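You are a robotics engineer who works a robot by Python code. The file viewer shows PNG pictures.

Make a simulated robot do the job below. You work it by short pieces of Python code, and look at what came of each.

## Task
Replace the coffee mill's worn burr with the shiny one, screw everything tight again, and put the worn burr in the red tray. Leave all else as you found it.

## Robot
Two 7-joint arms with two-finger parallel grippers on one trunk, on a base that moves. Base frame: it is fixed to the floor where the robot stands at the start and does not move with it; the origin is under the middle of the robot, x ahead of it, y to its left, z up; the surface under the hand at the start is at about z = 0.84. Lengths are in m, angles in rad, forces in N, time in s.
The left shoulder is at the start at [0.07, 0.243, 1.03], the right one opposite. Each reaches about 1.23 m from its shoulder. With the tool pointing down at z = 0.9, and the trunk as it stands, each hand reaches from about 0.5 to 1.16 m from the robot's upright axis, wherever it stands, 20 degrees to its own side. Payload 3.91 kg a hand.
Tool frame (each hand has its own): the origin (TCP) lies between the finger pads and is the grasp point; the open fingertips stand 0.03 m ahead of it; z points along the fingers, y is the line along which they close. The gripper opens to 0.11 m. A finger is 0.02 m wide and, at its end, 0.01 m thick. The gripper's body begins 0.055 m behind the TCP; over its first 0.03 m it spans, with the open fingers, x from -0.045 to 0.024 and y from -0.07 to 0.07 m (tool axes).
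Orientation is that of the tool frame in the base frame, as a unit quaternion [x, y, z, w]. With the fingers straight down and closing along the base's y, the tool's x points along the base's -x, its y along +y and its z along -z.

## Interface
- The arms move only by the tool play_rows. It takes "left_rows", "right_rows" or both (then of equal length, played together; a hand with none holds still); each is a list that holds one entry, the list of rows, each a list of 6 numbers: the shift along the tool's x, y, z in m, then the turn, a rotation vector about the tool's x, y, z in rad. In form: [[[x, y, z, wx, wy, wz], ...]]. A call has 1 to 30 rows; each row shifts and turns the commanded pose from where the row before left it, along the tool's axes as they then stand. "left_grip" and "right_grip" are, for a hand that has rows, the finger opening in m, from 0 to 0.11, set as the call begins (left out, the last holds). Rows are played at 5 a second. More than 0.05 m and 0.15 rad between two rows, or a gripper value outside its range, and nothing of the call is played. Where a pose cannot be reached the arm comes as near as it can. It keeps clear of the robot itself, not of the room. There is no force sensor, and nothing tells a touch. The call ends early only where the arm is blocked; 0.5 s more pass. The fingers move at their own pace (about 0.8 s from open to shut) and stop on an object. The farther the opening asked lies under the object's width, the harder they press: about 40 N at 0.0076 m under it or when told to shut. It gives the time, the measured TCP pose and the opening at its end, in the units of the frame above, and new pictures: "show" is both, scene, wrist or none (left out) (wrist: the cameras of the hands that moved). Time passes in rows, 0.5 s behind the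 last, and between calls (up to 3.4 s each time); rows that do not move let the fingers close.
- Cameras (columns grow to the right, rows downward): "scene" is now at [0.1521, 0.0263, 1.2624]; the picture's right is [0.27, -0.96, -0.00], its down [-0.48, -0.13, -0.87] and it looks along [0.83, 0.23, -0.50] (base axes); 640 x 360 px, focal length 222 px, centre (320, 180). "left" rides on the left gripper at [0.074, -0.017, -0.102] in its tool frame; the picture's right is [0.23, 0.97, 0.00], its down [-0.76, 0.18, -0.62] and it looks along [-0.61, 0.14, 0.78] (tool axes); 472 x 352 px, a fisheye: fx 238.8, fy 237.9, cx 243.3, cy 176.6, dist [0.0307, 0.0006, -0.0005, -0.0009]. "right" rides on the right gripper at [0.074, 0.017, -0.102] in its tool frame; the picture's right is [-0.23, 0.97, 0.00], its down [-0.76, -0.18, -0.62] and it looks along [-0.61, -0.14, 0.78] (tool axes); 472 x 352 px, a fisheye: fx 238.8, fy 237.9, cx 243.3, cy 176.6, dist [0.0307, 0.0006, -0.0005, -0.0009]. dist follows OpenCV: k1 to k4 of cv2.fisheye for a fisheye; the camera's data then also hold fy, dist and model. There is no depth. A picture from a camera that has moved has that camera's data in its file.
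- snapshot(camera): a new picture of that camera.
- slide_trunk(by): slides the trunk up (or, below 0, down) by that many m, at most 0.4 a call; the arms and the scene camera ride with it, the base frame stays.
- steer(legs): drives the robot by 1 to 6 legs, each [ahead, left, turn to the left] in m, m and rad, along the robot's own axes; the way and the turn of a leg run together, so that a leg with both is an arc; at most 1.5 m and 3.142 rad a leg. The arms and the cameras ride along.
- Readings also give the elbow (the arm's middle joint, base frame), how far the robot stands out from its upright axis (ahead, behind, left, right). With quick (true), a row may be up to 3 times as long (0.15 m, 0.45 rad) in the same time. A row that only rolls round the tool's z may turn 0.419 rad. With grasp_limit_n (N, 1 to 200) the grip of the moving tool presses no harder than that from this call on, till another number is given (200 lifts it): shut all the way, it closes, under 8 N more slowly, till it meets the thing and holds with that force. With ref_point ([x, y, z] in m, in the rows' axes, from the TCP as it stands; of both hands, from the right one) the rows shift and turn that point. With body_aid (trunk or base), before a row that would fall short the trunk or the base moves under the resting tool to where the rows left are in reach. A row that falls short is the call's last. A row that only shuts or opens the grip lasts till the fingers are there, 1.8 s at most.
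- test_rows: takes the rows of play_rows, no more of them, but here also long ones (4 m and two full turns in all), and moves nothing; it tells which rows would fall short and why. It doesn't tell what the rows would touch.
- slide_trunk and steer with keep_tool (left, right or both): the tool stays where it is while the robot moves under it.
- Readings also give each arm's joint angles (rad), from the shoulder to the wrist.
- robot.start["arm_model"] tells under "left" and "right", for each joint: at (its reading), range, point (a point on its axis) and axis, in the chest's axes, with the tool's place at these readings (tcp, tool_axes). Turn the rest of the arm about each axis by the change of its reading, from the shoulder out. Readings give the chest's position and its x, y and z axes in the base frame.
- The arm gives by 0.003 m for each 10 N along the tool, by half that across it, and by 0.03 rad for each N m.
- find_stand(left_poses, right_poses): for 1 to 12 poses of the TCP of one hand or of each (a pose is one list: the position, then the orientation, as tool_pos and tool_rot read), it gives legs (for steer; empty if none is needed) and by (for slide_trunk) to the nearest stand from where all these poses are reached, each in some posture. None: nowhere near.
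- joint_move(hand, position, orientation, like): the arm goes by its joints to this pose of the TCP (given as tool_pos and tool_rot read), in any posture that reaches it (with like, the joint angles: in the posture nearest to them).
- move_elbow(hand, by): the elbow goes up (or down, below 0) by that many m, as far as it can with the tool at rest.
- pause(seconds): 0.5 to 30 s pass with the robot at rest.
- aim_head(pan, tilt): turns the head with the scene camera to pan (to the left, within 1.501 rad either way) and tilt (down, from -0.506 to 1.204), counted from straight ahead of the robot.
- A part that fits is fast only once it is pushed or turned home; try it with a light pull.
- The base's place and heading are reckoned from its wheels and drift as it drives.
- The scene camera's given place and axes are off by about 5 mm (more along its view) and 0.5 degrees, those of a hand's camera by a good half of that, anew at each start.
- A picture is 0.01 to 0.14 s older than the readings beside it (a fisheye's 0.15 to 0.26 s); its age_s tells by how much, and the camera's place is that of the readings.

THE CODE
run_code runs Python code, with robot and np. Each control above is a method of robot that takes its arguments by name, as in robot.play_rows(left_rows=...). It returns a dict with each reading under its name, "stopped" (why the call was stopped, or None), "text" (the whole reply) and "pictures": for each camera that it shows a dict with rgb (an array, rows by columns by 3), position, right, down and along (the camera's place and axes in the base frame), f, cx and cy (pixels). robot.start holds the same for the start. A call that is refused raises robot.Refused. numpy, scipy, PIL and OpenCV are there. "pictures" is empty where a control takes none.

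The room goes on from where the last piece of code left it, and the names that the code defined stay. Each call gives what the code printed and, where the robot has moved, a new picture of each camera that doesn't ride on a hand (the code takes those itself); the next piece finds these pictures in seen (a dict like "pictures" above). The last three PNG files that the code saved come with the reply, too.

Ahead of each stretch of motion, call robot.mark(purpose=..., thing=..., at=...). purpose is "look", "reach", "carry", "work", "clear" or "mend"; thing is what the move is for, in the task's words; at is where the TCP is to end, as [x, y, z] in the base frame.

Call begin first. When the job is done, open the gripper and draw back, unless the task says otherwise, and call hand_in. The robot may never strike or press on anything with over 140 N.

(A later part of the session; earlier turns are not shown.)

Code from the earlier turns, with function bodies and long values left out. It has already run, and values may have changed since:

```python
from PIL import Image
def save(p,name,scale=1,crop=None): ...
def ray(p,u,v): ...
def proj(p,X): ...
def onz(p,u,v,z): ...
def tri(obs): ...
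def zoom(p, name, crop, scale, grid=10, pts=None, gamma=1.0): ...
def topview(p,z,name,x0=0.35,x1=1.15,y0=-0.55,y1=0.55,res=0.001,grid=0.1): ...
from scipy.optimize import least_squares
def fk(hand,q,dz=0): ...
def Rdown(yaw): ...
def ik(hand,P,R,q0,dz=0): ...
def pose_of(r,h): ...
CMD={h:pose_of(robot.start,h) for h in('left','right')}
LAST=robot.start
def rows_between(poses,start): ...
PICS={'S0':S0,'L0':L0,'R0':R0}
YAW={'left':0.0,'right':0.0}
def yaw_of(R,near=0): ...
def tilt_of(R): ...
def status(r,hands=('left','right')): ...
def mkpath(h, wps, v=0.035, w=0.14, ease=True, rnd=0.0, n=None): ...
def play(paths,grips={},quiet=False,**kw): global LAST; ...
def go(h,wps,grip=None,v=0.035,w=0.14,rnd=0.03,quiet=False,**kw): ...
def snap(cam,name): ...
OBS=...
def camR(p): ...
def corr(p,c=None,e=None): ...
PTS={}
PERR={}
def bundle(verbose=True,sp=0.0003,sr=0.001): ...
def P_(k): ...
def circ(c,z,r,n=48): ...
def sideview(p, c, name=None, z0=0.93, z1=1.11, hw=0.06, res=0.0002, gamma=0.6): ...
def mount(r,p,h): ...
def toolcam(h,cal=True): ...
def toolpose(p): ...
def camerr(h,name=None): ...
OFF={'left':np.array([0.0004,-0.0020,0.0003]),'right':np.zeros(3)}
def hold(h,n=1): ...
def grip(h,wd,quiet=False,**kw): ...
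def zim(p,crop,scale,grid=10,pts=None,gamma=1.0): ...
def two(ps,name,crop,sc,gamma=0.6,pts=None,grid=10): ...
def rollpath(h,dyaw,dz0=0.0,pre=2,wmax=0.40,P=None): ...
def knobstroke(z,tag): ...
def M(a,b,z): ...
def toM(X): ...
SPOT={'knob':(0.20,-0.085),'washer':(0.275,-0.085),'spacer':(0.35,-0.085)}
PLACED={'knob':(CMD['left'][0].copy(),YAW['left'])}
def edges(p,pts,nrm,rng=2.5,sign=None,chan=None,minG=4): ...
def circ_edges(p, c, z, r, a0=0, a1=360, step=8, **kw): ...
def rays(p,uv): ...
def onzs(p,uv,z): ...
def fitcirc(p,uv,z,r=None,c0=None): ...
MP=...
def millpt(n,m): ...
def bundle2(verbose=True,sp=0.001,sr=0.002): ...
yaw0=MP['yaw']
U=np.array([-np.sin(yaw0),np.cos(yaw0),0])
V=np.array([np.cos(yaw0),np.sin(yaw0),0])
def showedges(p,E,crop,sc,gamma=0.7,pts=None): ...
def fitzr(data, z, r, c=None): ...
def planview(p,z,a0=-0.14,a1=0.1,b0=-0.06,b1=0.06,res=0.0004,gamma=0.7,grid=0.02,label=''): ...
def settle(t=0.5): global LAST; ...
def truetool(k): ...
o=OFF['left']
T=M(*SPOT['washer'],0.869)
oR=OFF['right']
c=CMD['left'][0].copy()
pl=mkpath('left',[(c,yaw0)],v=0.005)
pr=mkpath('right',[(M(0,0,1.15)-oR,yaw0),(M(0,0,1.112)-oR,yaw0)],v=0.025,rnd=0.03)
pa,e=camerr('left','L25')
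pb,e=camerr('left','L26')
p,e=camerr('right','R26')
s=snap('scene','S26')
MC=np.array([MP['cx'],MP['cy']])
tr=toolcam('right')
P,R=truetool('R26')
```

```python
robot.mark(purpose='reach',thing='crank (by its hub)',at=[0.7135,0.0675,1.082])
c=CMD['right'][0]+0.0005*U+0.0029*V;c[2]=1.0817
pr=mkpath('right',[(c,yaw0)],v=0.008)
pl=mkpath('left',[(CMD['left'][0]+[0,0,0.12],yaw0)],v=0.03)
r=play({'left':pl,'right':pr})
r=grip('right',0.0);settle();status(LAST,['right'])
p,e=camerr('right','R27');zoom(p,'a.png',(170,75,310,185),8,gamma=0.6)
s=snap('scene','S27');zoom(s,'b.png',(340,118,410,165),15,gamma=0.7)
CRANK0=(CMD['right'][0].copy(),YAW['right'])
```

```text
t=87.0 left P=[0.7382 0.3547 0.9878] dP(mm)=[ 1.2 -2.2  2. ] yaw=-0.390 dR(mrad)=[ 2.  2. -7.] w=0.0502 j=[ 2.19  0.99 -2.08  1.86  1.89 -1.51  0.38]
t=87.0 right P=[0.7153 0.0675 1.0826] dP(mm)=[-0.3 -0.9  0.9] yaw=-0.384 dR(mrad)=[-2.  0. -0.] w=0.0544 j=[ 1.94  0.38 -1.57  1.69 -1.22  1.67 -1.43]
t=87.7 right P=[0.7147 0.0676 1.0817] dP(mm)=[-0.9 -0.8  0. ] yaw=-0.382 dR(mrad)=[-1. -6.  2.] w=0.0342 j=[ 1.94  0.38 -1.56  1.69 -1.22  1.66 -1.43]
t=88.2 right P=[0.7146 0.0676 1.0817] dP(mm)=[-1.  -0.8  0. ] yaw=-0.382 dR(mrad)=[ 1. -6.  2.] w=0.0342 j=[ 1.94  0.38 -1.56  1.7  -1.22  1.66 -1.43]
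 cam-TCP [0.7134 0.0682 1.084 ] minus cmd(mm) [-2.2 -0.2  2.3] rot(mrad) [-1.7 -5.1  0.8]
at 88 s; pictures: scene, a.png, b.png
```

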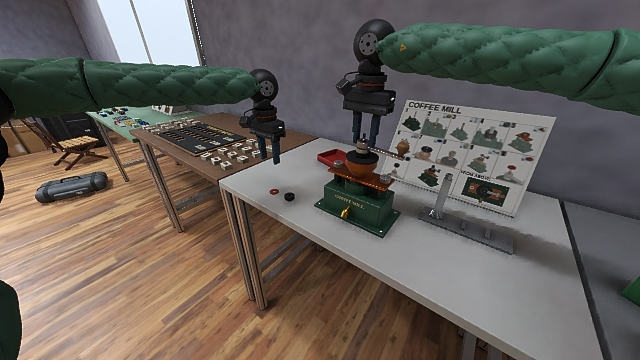

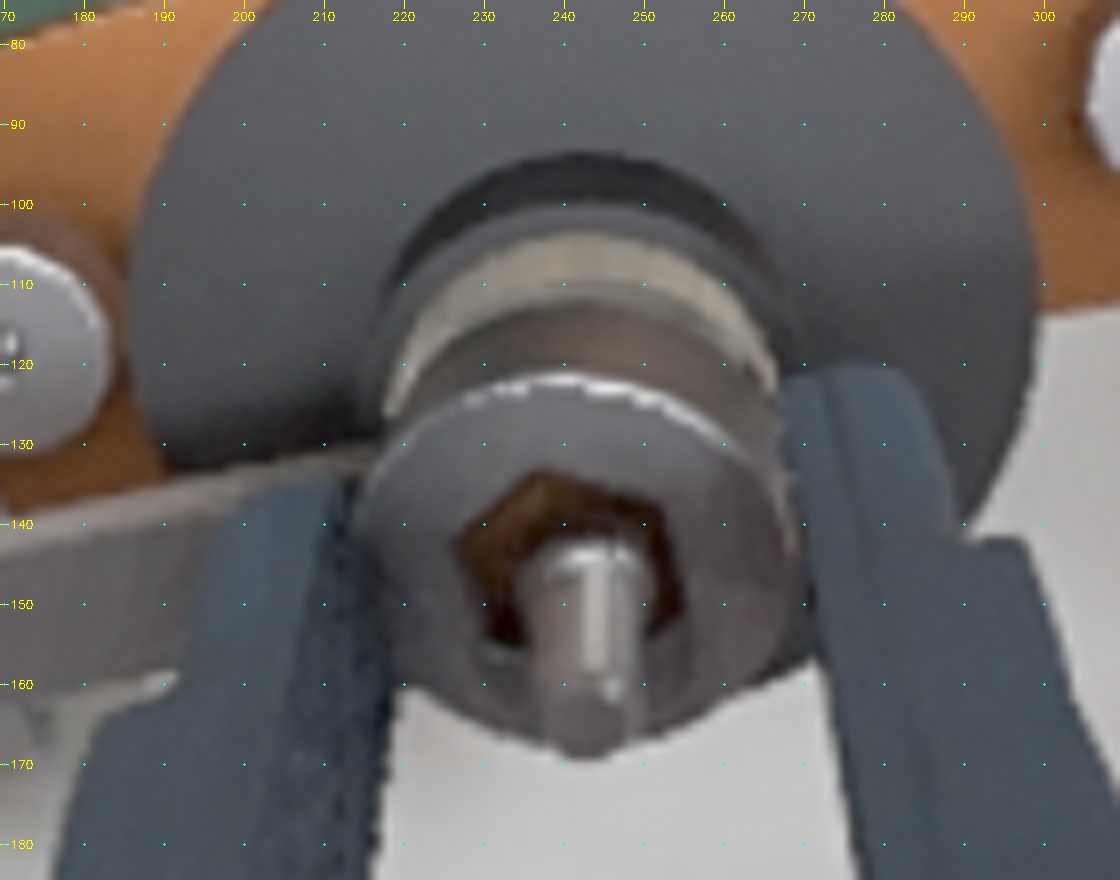

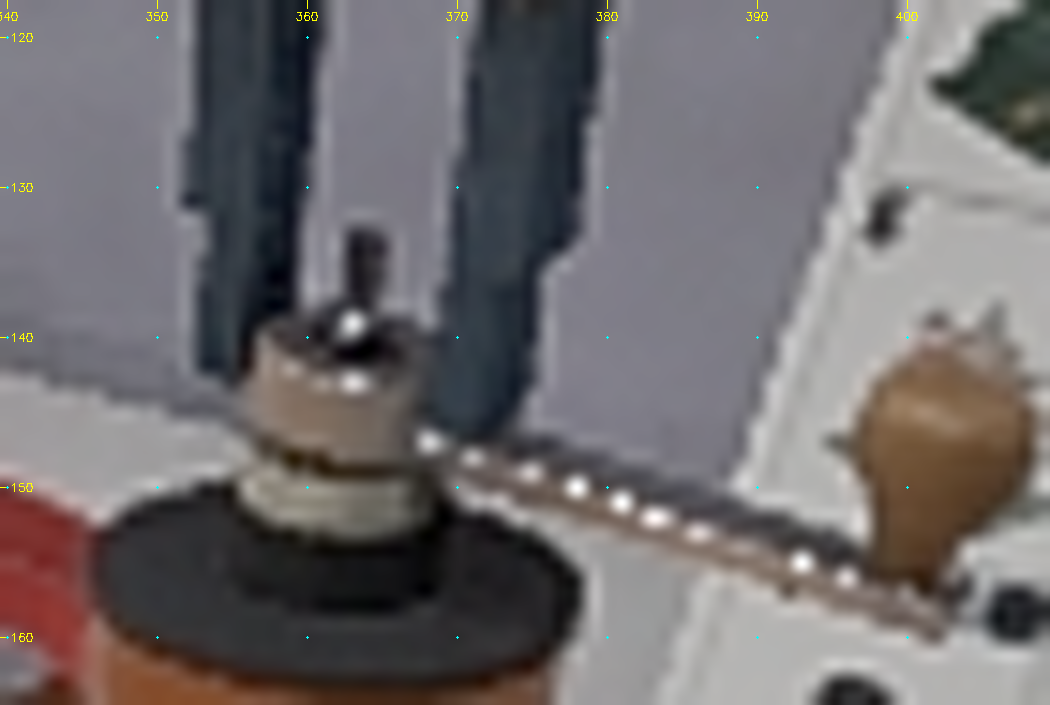

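```python
PARK=M(-0.36,-0.12,1.13);print(PARK)
robot.mark(purpose='carry',thing='crank: lift it off and hold it aside',at=PARK.tolist())
r=go('right',[(CMD['right'][0]+[0,0,0.05],yaw0)],v=0.008);settle()
p,e=camerr('right','R28');two([PICS['R27'],p],'a.png',(180,65,300,185),6,gamma=0.6)
s=snap('scene','S28');zoom(s,'b.png',(340,105,420,165),13,gamma=0.7)
save(p,'c.png',2)
```

```text
[ 0.4671 -0.2208  1.13  ]
t=90.2 right P=[0.7152 0.069  1.1329] dP(mm)=[-0.4  0.6  1.2] yaw=-0.382 dR(mrad)=[ 3. -7.  2.] w=0.0337 j=[ 1.98  0.37 -1.53  1.64 -1.18  1.72 -1.44]
 cam-TCP [0.7148 0.068  1.1337] minus cmd(mm) [-0.8 -0.4  2. ] rot(mrad) [-0.9 -4.1  1.1]
at 91 s; pictures: scene, a.png, b.png, c.png
```

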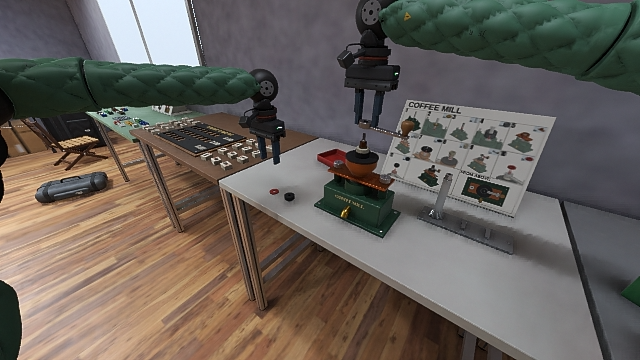

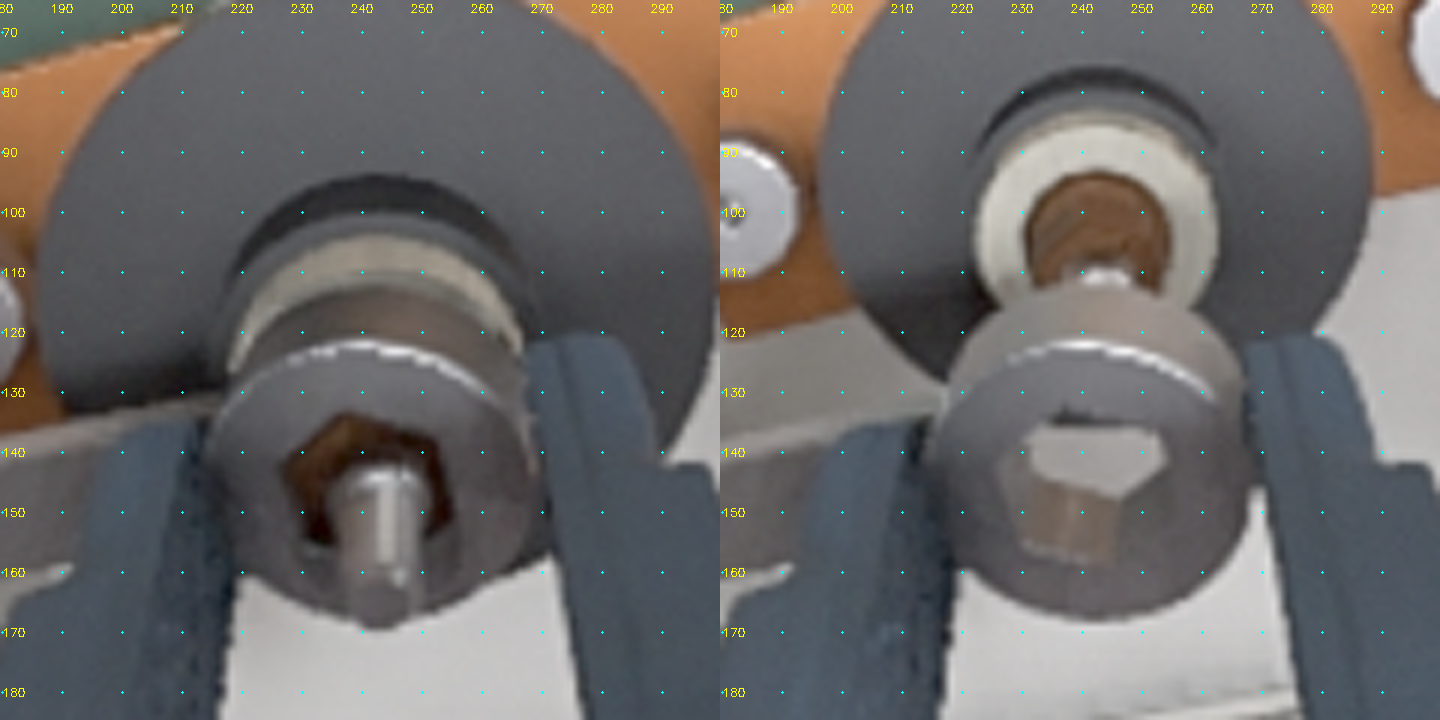

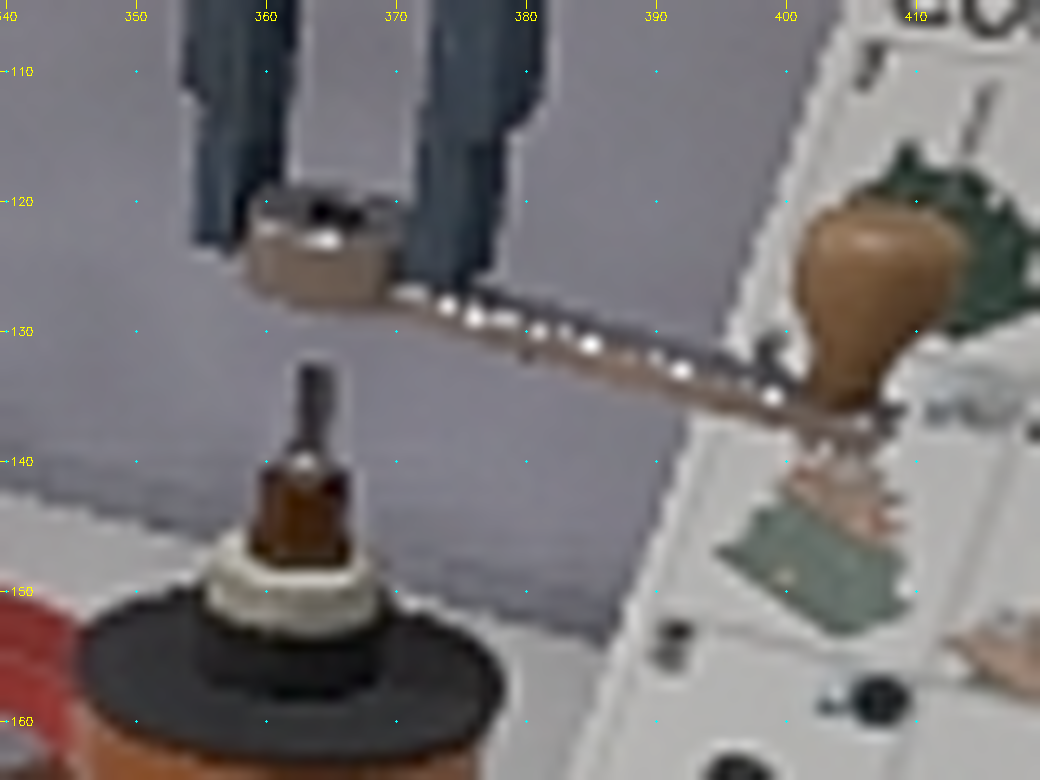

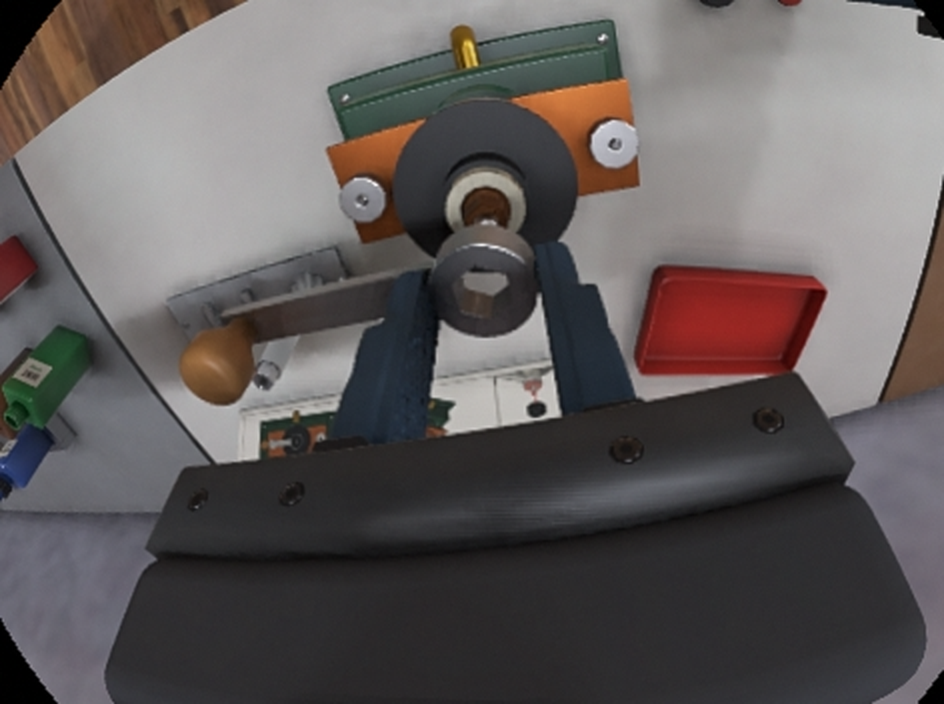

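```python
PARK=M(-0.42,-0.05,1.10);OFF['left']=np.array([0.0002,-0.0022,0.0018]);o=OFF['left']
robot.mark(purpose='reach',thing='hopper lid with the spacer (right hand holds the crank aside)',at=M(0,0,1.048).tolist())
pr=mkpath('right',[(M(-0.15,-0.03,1.14),yaw0),(PARK,yaw0)],v=0.035,rnd=0.08)
pl=hold('left',3)+mkpath('left',[(M(0.16,-0.05,1.14)-o,yaw0),(M(0,0,1.135)-o,yaw0),(M(0,0,1.085)-o,yaw0)],v=0.033,rnd=0.06)
print(len(pr),len(pl))
r=play({'left':pl,'right':pr},{'left':0.06});settle()
p,e=camerr('left','L29');zoom(p,'a.png',(150,10,340,180),7,gamma=0.6)
p,e=camerr('right','R29');save(p,'b.png',2)
```

```text
14 17
t=95.3 left P=[0.7148 0.0685 1.0861] dP(mm)=[ 1.8 -1.8  2.9] yaw=-0.390 dR(mrad)=[ 2.  2. -7.] w=0.0601 j=[ 2.24  0.56 -1.94  1.8   2.11 -1.47  0.72]
t=95.3 right P=[ 0.5102 -0.3028  1.0986] dP(mm)=[ 0.7 -0.2 -1.4] yaw=-0.384 dR(mrad)=[ 2. -0. -0.] w=0.0337 j=[ 2.03  1.18 -1.46  2.27 -1.08  1.85 -1.58]
 cam-TCP [0.7119 0.0692 1.0849] minus cmd(mm) [-1.1 -1.1  1.7] rot(mrad) [ 1.3  3.  -6.4]
 cam-TCP [ 0.5089 -0.3029  1.0997] minus cmd(mm) [-0.6 -0.3 -0.3] rot(mrad) [1.8 2.3 0.4]
at 96 s; pictures: scene, a.png, b.png
```

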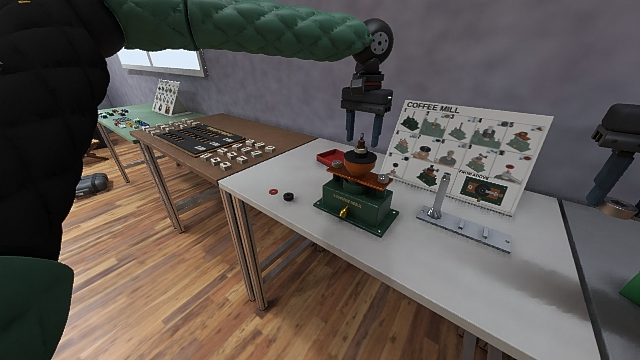

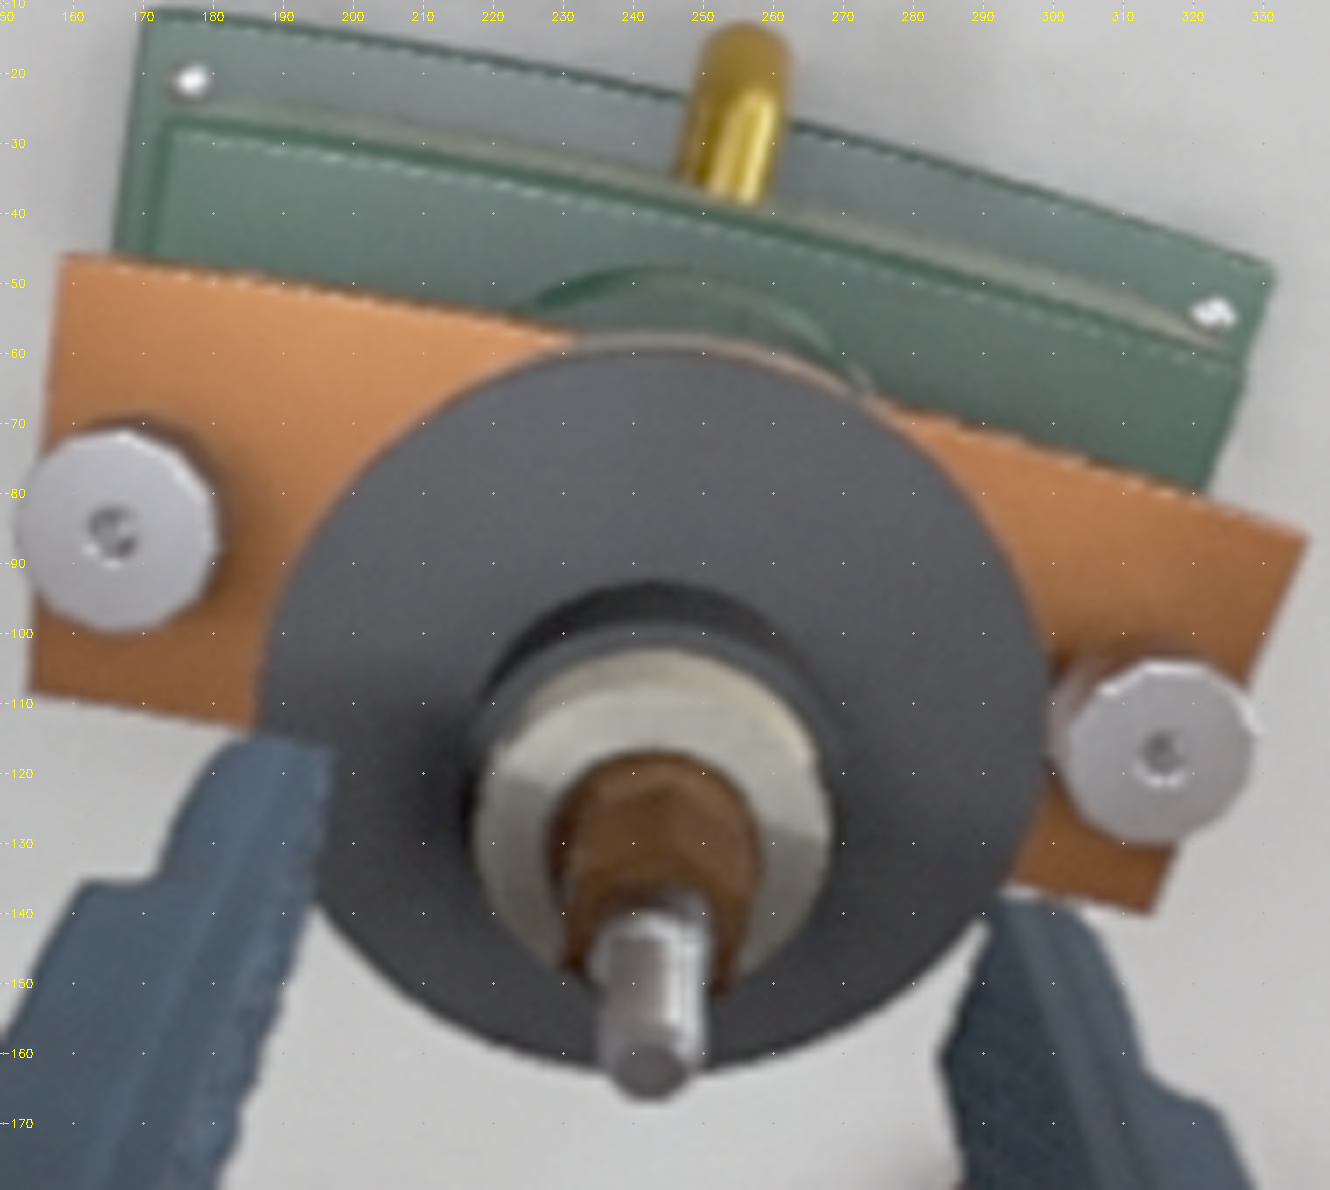

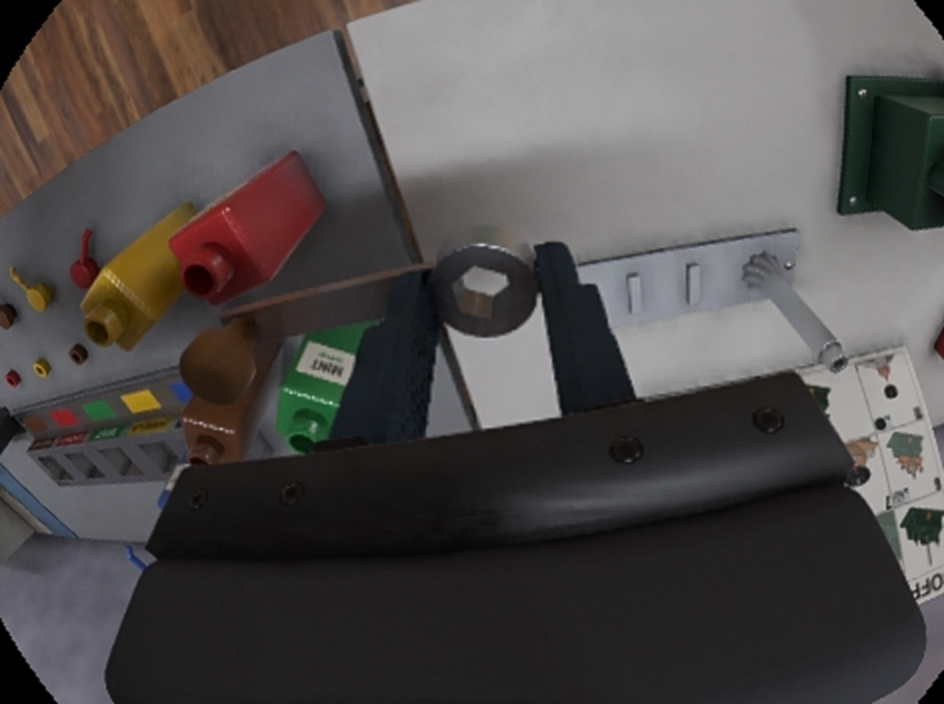

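```python
def pnp(k,obs,sp=0.001,sr=0.0025,verbose=True):
    p=PICS[k];pts={n:(PTS[n] if isinstance(n,str) else np.array(n)) for n in obs}
    def f(e):
        q=corr(p,None,e);return np.r_[np.ravel([(proj(q,pts[n])-uv)/0.45 for n,uv in obs.items()]),e/np.r_[[sp]*3,[sr]*3]]
    s=least_squares(f,np.zeros(6),loss='soft_l1',f_scale=2,x_scale=1e-3);PERR[k]=s.x
    if verbose:
        print(k,'res',np.round(np.linalg.norm(s.fun[:-6].reshape(-1,2),axis=1)*0.45,1),'err',np.round(s.x*1e3,1))
        if p['cam']!='scene':
            P,R=truetool(k);print('  tool',P,'mill',np.round(toM(P)*1e3,1),'minus cmd',np.round((P-CMD[p['cam']][0])*1e3,1),'zaxis(a,b)',np.round([R[:,2]@U*1e3,R[:,2]@V*1e3],1),'yaw',round(yaw_of(R,YAW[p['cam']]),4))
o29={'nutL':(315.6,117.3),'nutR':(165.7,85.8),'pFR':(158,45.7),'pFL':(336.7,86.3),'pBR':(153.4,108.8),'pBL':(314.5,140.5),'sFR':(176.8,21.3),'sFL':(323,54.3),'spin':(242.3,162.3)}
pnp('L29',o29)
for n,uv in o29.items():OBS[n]['L29']=uv
p=P_('L29')
for z in(1.015,1.017):print('boss bottom',z,toM(onz(p,243,92.7,z)))
for z in(1.027,1.029,1.031):print('boss top edge',z,toM(onz(p,243,98.3,z)),'spacer bottom',toM(onz(p,243,102.3,z)))
for z in(1.037,1.039,1.041):print('spacer top',z,toM(onz(p,243,107.5,z)),toM(onz(p,217.2,127,z)),toM(onz(p,268.5,129,z)),'hole',toM(onz(p,243,116.7,z)),toM(onz(p,227.8,130,z)),toM(onz(p,258.7,131,z)))
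zoom(p,'a.png',(205,85,280,172),12,gamma=0.6,pts=np.r_[circ(MC,1.015,0.02),circ(MC,1.029,0.02),circ(MC,1.04,0.017),circ(MC,1.04,0.0105)],grid=0)
```

```text
L29 res [0.5 0.2 0.4 0.3 0.5 0.2 0.3 0.6 0.8] err [-0.2 -0.7  1.3 -3.8 -2.7 -0.1]
  tool [0.7125 0.0686 1.0837] mill [   0.2   -0.8 1083.7] minus cmd [-0.5 -1.7  0.5] zaxis(a,b) [-1.2  0.9] yaw -0.3919
boss bottom 1.015 [-0.0041 -0.0187  1.015 ]
boss bottom 1.017 [-0.0043 -0.0193  1.017 ]
boss top edge 1.027 [-0.0041 -0.0185  1.027 ] spacer bottom [-0.0034 -0.0155  1.027 ]
boss top edge 1.029 [-0.0042 -0.0192  1.029 ] spacer bottom [-0.0035 -0.0163  1.029 ]
boss top edge 1.031 [-0.0044 -0.0199  1.031 ] spacer bottom [-0.0037 -0.017   1.031 ]
spacer top 1.037 [-0.0034 -0.0156  1.037 ] [-0.0177  0.0027  1.037 ] [ 0.0176 -0.0038  1.037 ] hole [-0.0019 -0.0089  1.037 ] [-0.01    0.0034  1.037 ] [ 0.0113 -0.0007  1.037 ]
spacer top 1.039 [-0.0035 -0.0163  1.039 ] [-0.0177  0.0016  1.039 ] [ 0.0172 -0.0047  1.039 ] hole [-0.002  -0.0098  1.039 ] [-0.0101  0.0024  1.039 ] [ 0.011  -0.0016  1.039 ]
spacer top 1.041 [-0.0037 -0.0171  1.041 ] [-0.0176  0.0006  1.041 ] [ 0.0167 -0.0057  1.041 ] hole [-0.0022 -0.0107  1.041 ] [-0.0102  0.0013  1.041 ] [ 0.0106 -0.0026  1.041 ]
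at 96 s; pictures: a.png
```

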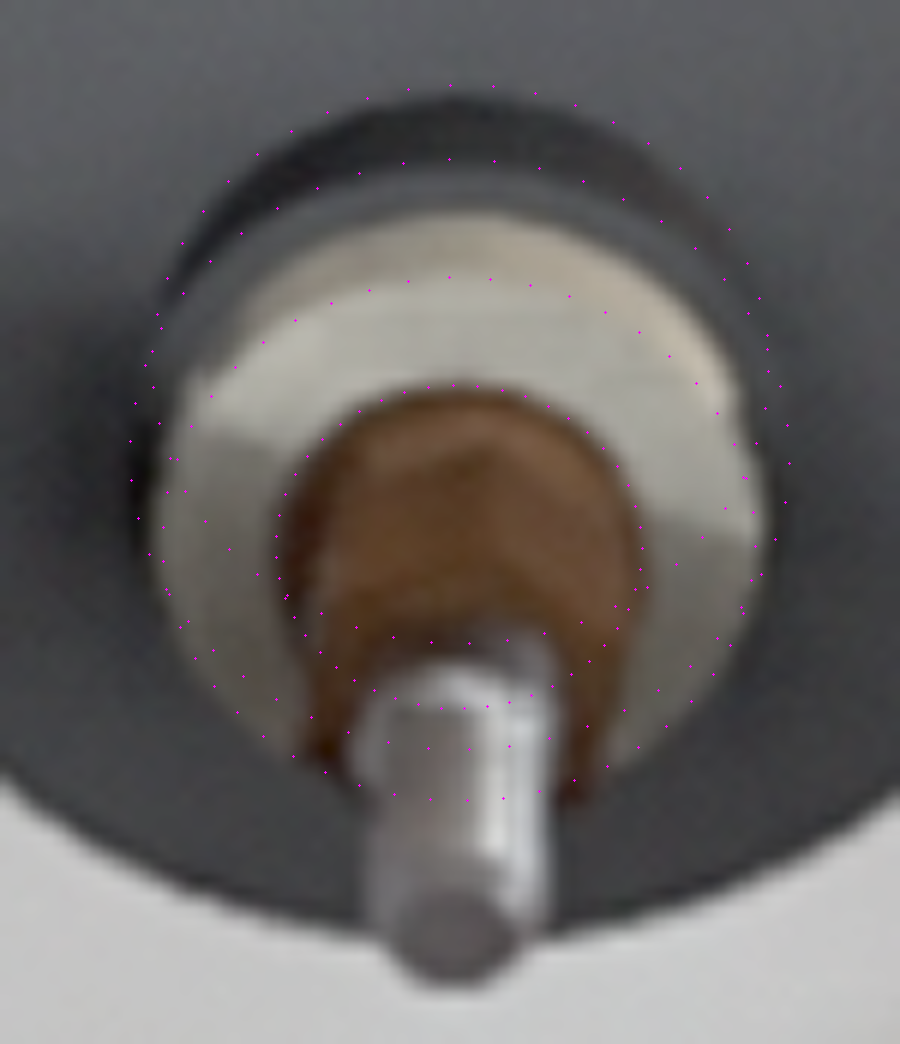

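```python
c=CMD['left'][0]+0.0005*U+0.0008*V;c[2]=1.0473
r=go('left',[(c,yaw0)],v=0.012,grip=0.054)
r=grip('left',0.0,grasp_limit_n=30);settle();status(LAST,['left'])
pa,e=camerr('left','L30');LID0=(CMD['left'][0].copy(),YAW['left'])
SPOT['lid']=(0.385,-0.07);T=M(*SPOT['lid'],0.88)
robot.mark(purpose='carry',thing='hopper lid with the spacer: lay them on the table',at=T.tolist())
r=go('left',[(c+[0,0,0.025],yaw0)],v=0.007);settle()
pb,e=camerr('left','L31');two([pa,pb],'a.png',(170,65,320,205),5,gamma=0.6)
s=snap('scene','S31');zoom(s,'b.png',(330,115,400,185),13,gamma=0.7)
```

```text
t=97.1 left P=[0.7138 0.07   1.0509] dP(mm)=[-0.1 -0.5  3.6] yaw=-0.389 dR(mrad)=[ 4. -3. -5.] w=0.0547 j=[ 2.2   0.57 -1.95  1.83  2.06 -1.43  0.74]
t=98.2 left P=[0.7138 0.0702 1.0509] dP(mm)=[-0.1 -0.3  3.6] yaw=-0.390 dR(mrad)=[-2. -2. -7.] w=0.0389 j=[ 2.2   0.57 -1.95  1.83  2.06 -1.43  0.74]
t=98.7 left P=[0.7136 0.0704 1.0509] dP(mm)=[-0.3 -0.1  3.6] yaw=-0.390 dR(mrad)=[-2. -2. -7.] w=0.0389 j=[ 2.2   0.57 -1.95  1.83  2.06 -1.43  0.74]
 cam-TCP [0.7128 0.0699 1.0501] minus cmd(mm) [-1.1 -0.6  2.8] rot(mrad) [-1.8 -0.6 -5. ]
t=100.2 left P=[0.7144 0.0669 1.0743] dP(mm)=[ 0.5 -3.6  2. ] yaw=-0.390 dR(mrad)=[-2.  0. -7.] w=0.0389 j=[ 2.22  0.57 -1.94  1.82  2.09 -1.46  0.73]
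 cam-TCP [0.7125 0.0674 1.0738] minus cmd(mm) [-1.4 -3.1  1.5] rot(mrad) [-1.8  0.5 -5.3]
at 101 s; pictures: scene, a.png, b.png
```

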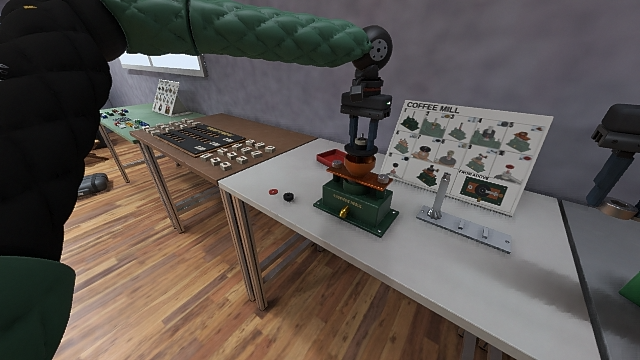

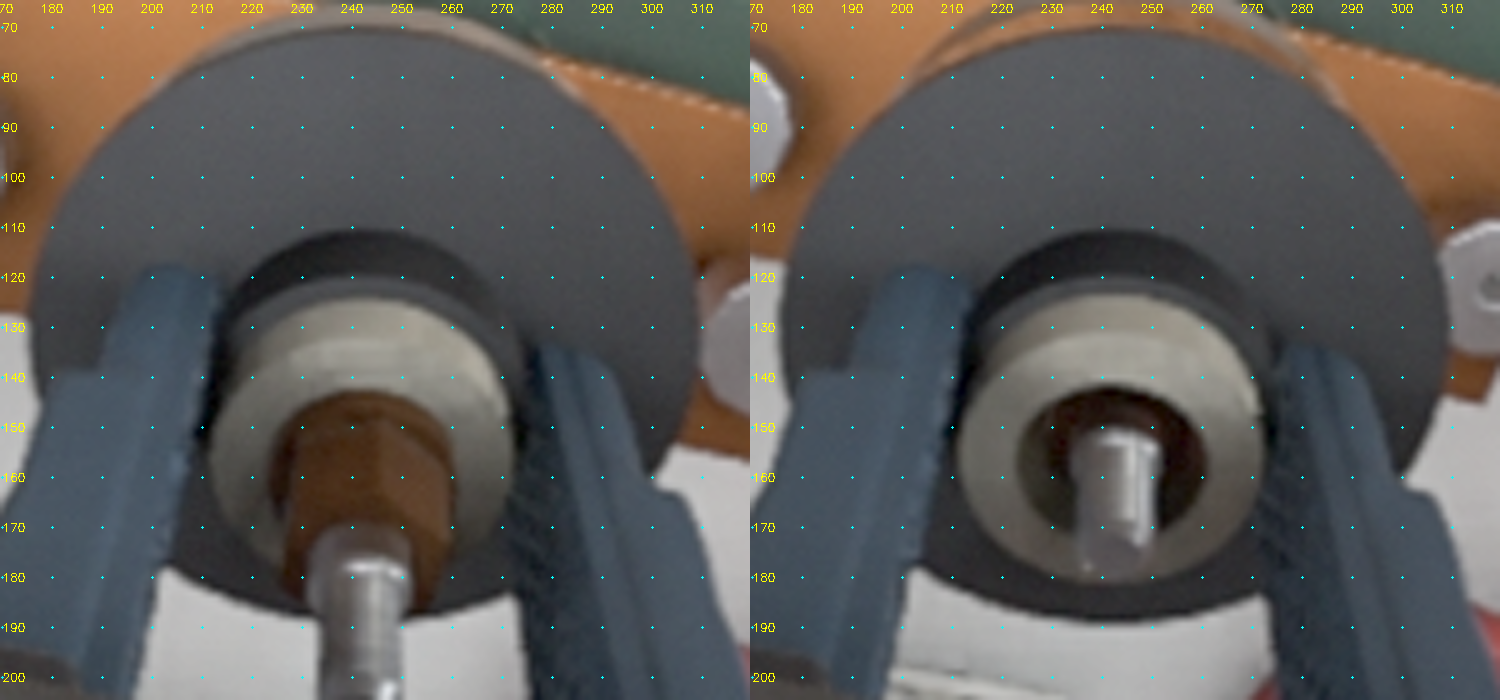

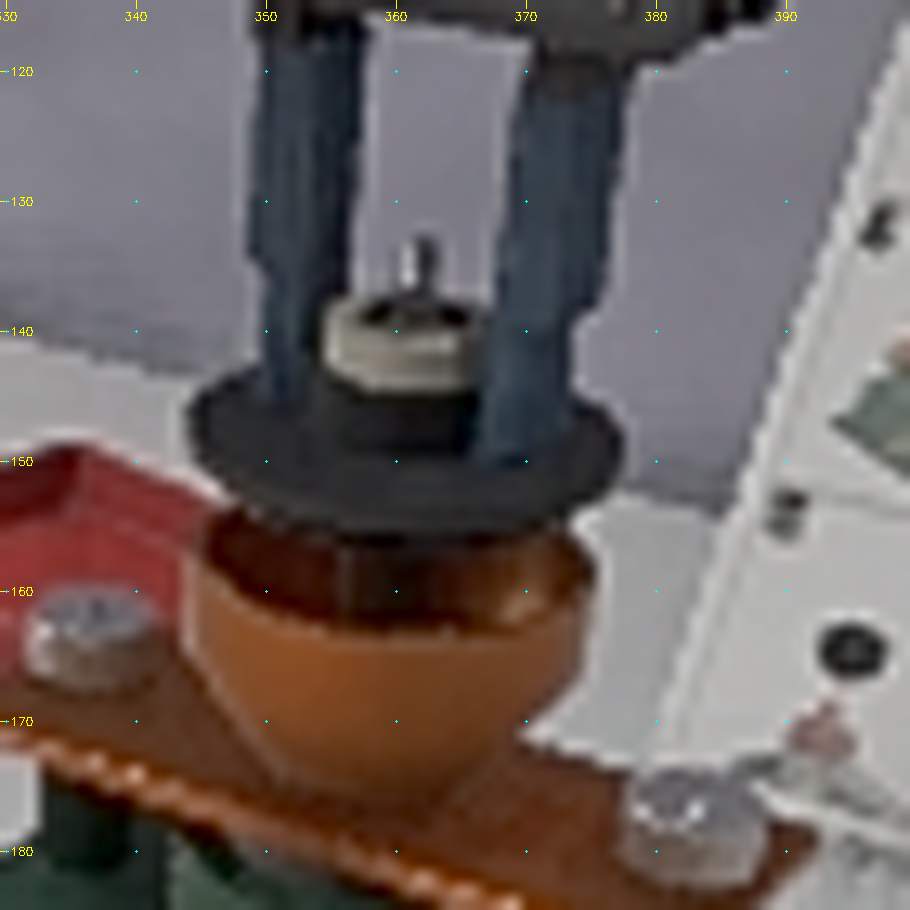

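```python
o=OFF['left'];c=CMD['left'][0]
r=go('left',[(np.r_[c[:2],1.138],yaw0)],v=0.016)
s=snap('scene','S32');zoom(s,'a.png',(330,95,400,175),12,gamma=0.7)
r=go('left',[(M(0.25,-0.05,1.14)-o,yaw0),(M(*SPOT['lid'],0.97)-o,yaw0),(M(*SPOT['lid'],0.892)-o,yaw0)],v=0.03,rnd=0.1);settle()
pb,e=camerr('left','L33');two([PICS['L31'],pb],'b.png',(170,55,320,205),5,gamma=0.6)
s=snap('scene','S33');zoom(s,'c.png',(225,145,305,210),12,gamma=0.7)
```

```text
t=102.3 left P=[0.7156 0.0686 1.1399] dP(mm)=[ 1.7 -1.9  1.9] yaw=-0.390 dR(mrad)=[ 0.  0. -7.] w=0.0389 j=[ 2.27  0.56 -1.9   1.75  2.14 -1.54  0.7 ]
t=107.5 left P=[0.7935 0.4506 0.89  ] dP(mm)=[ 1.2 -2.9 -0.2] yaw=-0.390 dR(mrad)=[-2.  0. -7.] w=0.0389 j=[ 2.05  1.03 -2.11  1.69  1.79 -1.42  0.18]
 cam-TCP [0.7939 0.4519 0.8912] minus cmd(mm) [ 1.6 -1.6  1. ] rot(mrad) [-1.6  0.5 -4.8]
at 108 s; pictures: scene, a.png, b.png, c.png
```

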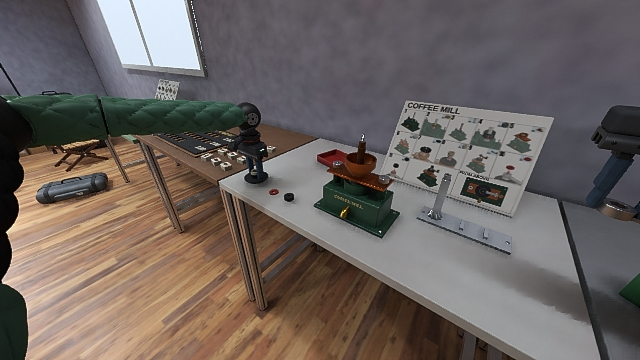

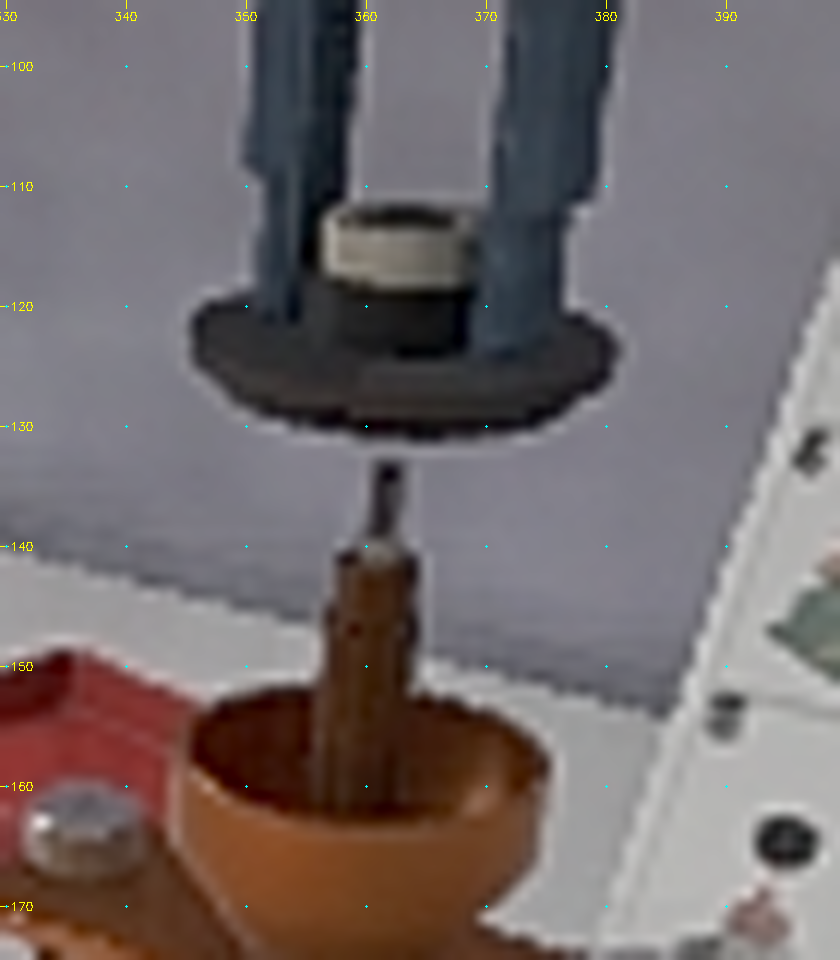

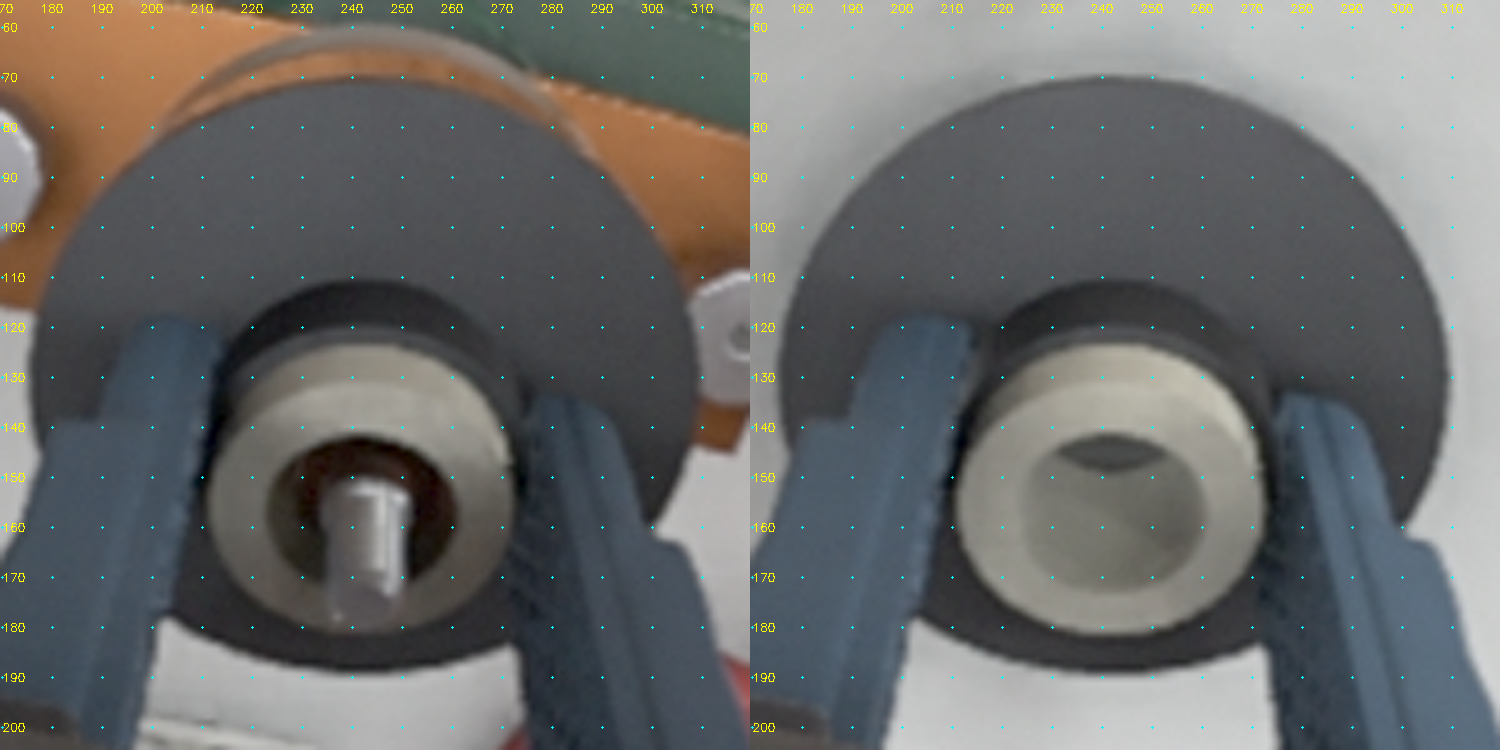

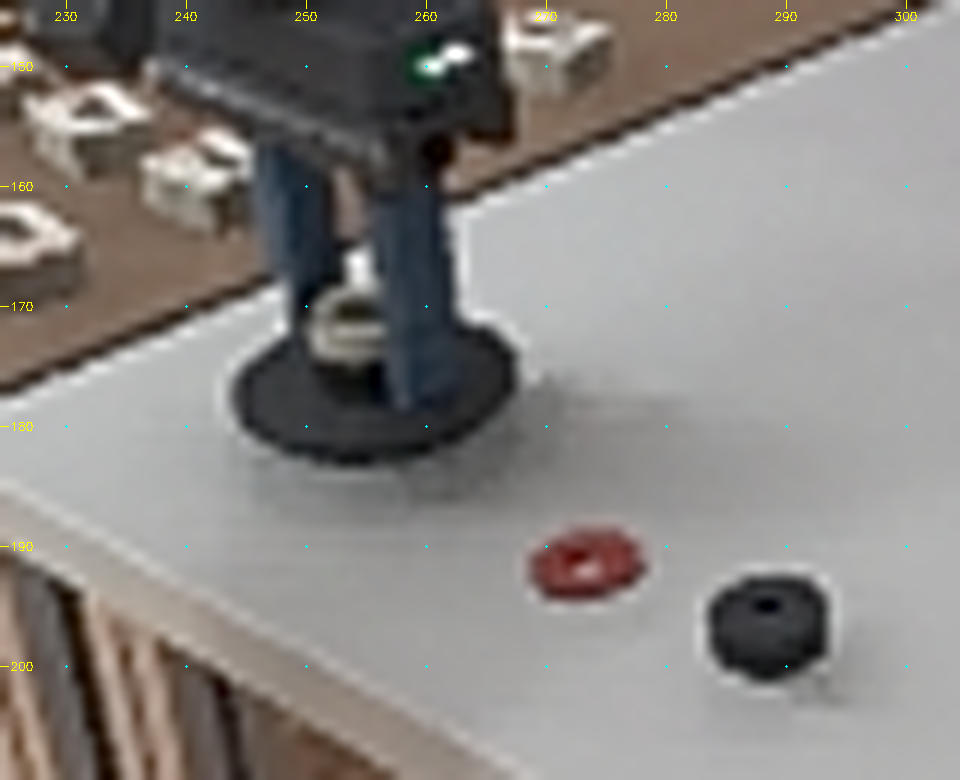

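```python
c=CMD['left'][0].copy();c[2]=0.8790
r=go('left',[(c,yaw0)],v=0.005);settle();pa,e=camerr('left','L34')
r=grip('left',0.056);pb,e=camerr('left','L35');PLACED['lid']=(CMD['left'][0].copy(),YAW['left'])
two([pa,pb],'a.png',(170,55,320,205),5,gamma=0.6)
YL=yaw0-np.pi/2;YR=yaw0+np.pi/2
robot.mark(purpose='reach',thing='left thumb nut of the hopper',at=M(0.0723,0,0.999).tolist())
r=go('left',[(c+[0,0,0.07],yaw0),(M(0.2,-0.02,1.07)-o,-1.4),(M(0.082,0,1.07)-o,YL),(M(0.0723,0,1.03)-o,YL)],v=0.035,rnd=0.05)
settle();p,e=camerr('left','L36');zoom(p,'b.png',(150,30,340,215),6,gamma=0.7)
s=snap('scene','S36');zoom(s,'c.png',(300,90,410,200),9,gamma=0.7)
```

```text
t=109.1 left P=[0.7959 0.4517 0.8823] dP(mm)=[ 3.6 -1.8  3.3] yaw=-0.390 dR(mrad)=[-2.  0. -7.] w=0.0389 j=[ 2.04  1.03 -2.13  1.69  1.79 -1.4   0.18]
 cam-TCP [0.7929 0.4504 0.8819] minus cmd(mm) [ 0.6 -3.1  2.9] rot(mrad) [-2.4  0.7 -7. ]
t=110.2 left P=[0.7961 0.4513 0.8823] dP(mm)=[ 3.8 -2.2  3.3] yaw=-0.392 dR(mrad)=[-2.  0. -9.] w=0.0559 j=[ 2.04  1.03 -2.13  1.69  1.79 -1.4   0.18]
 cam-TCP [0.7931 0.45   0.882 ] minus cmd(mm) [ 0.8 -3.5  3. ] rot(mrad) [-1.7  0.9 -7.1]
t=114.6 left P=[0.7405 0.1362 1.0292] dP(mm)=[ 0.4 -1.1  1. ] yaw=-1.958 dR(mrad)=[ 6. -6. -3.] w=0.0559 j=[ 2.07  0.69 -1.85  1.82  1.94 -1.53 -0.89]
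 cam-TCP [0.7413 0.1351 1.0291] minus cmd(mm) [ 1.2 -2.2  0.9] rot(mrad) [ 5.9 -2.9 -3. ]
at 115 s; pictures: scene, a.png, b.png, c.png
```

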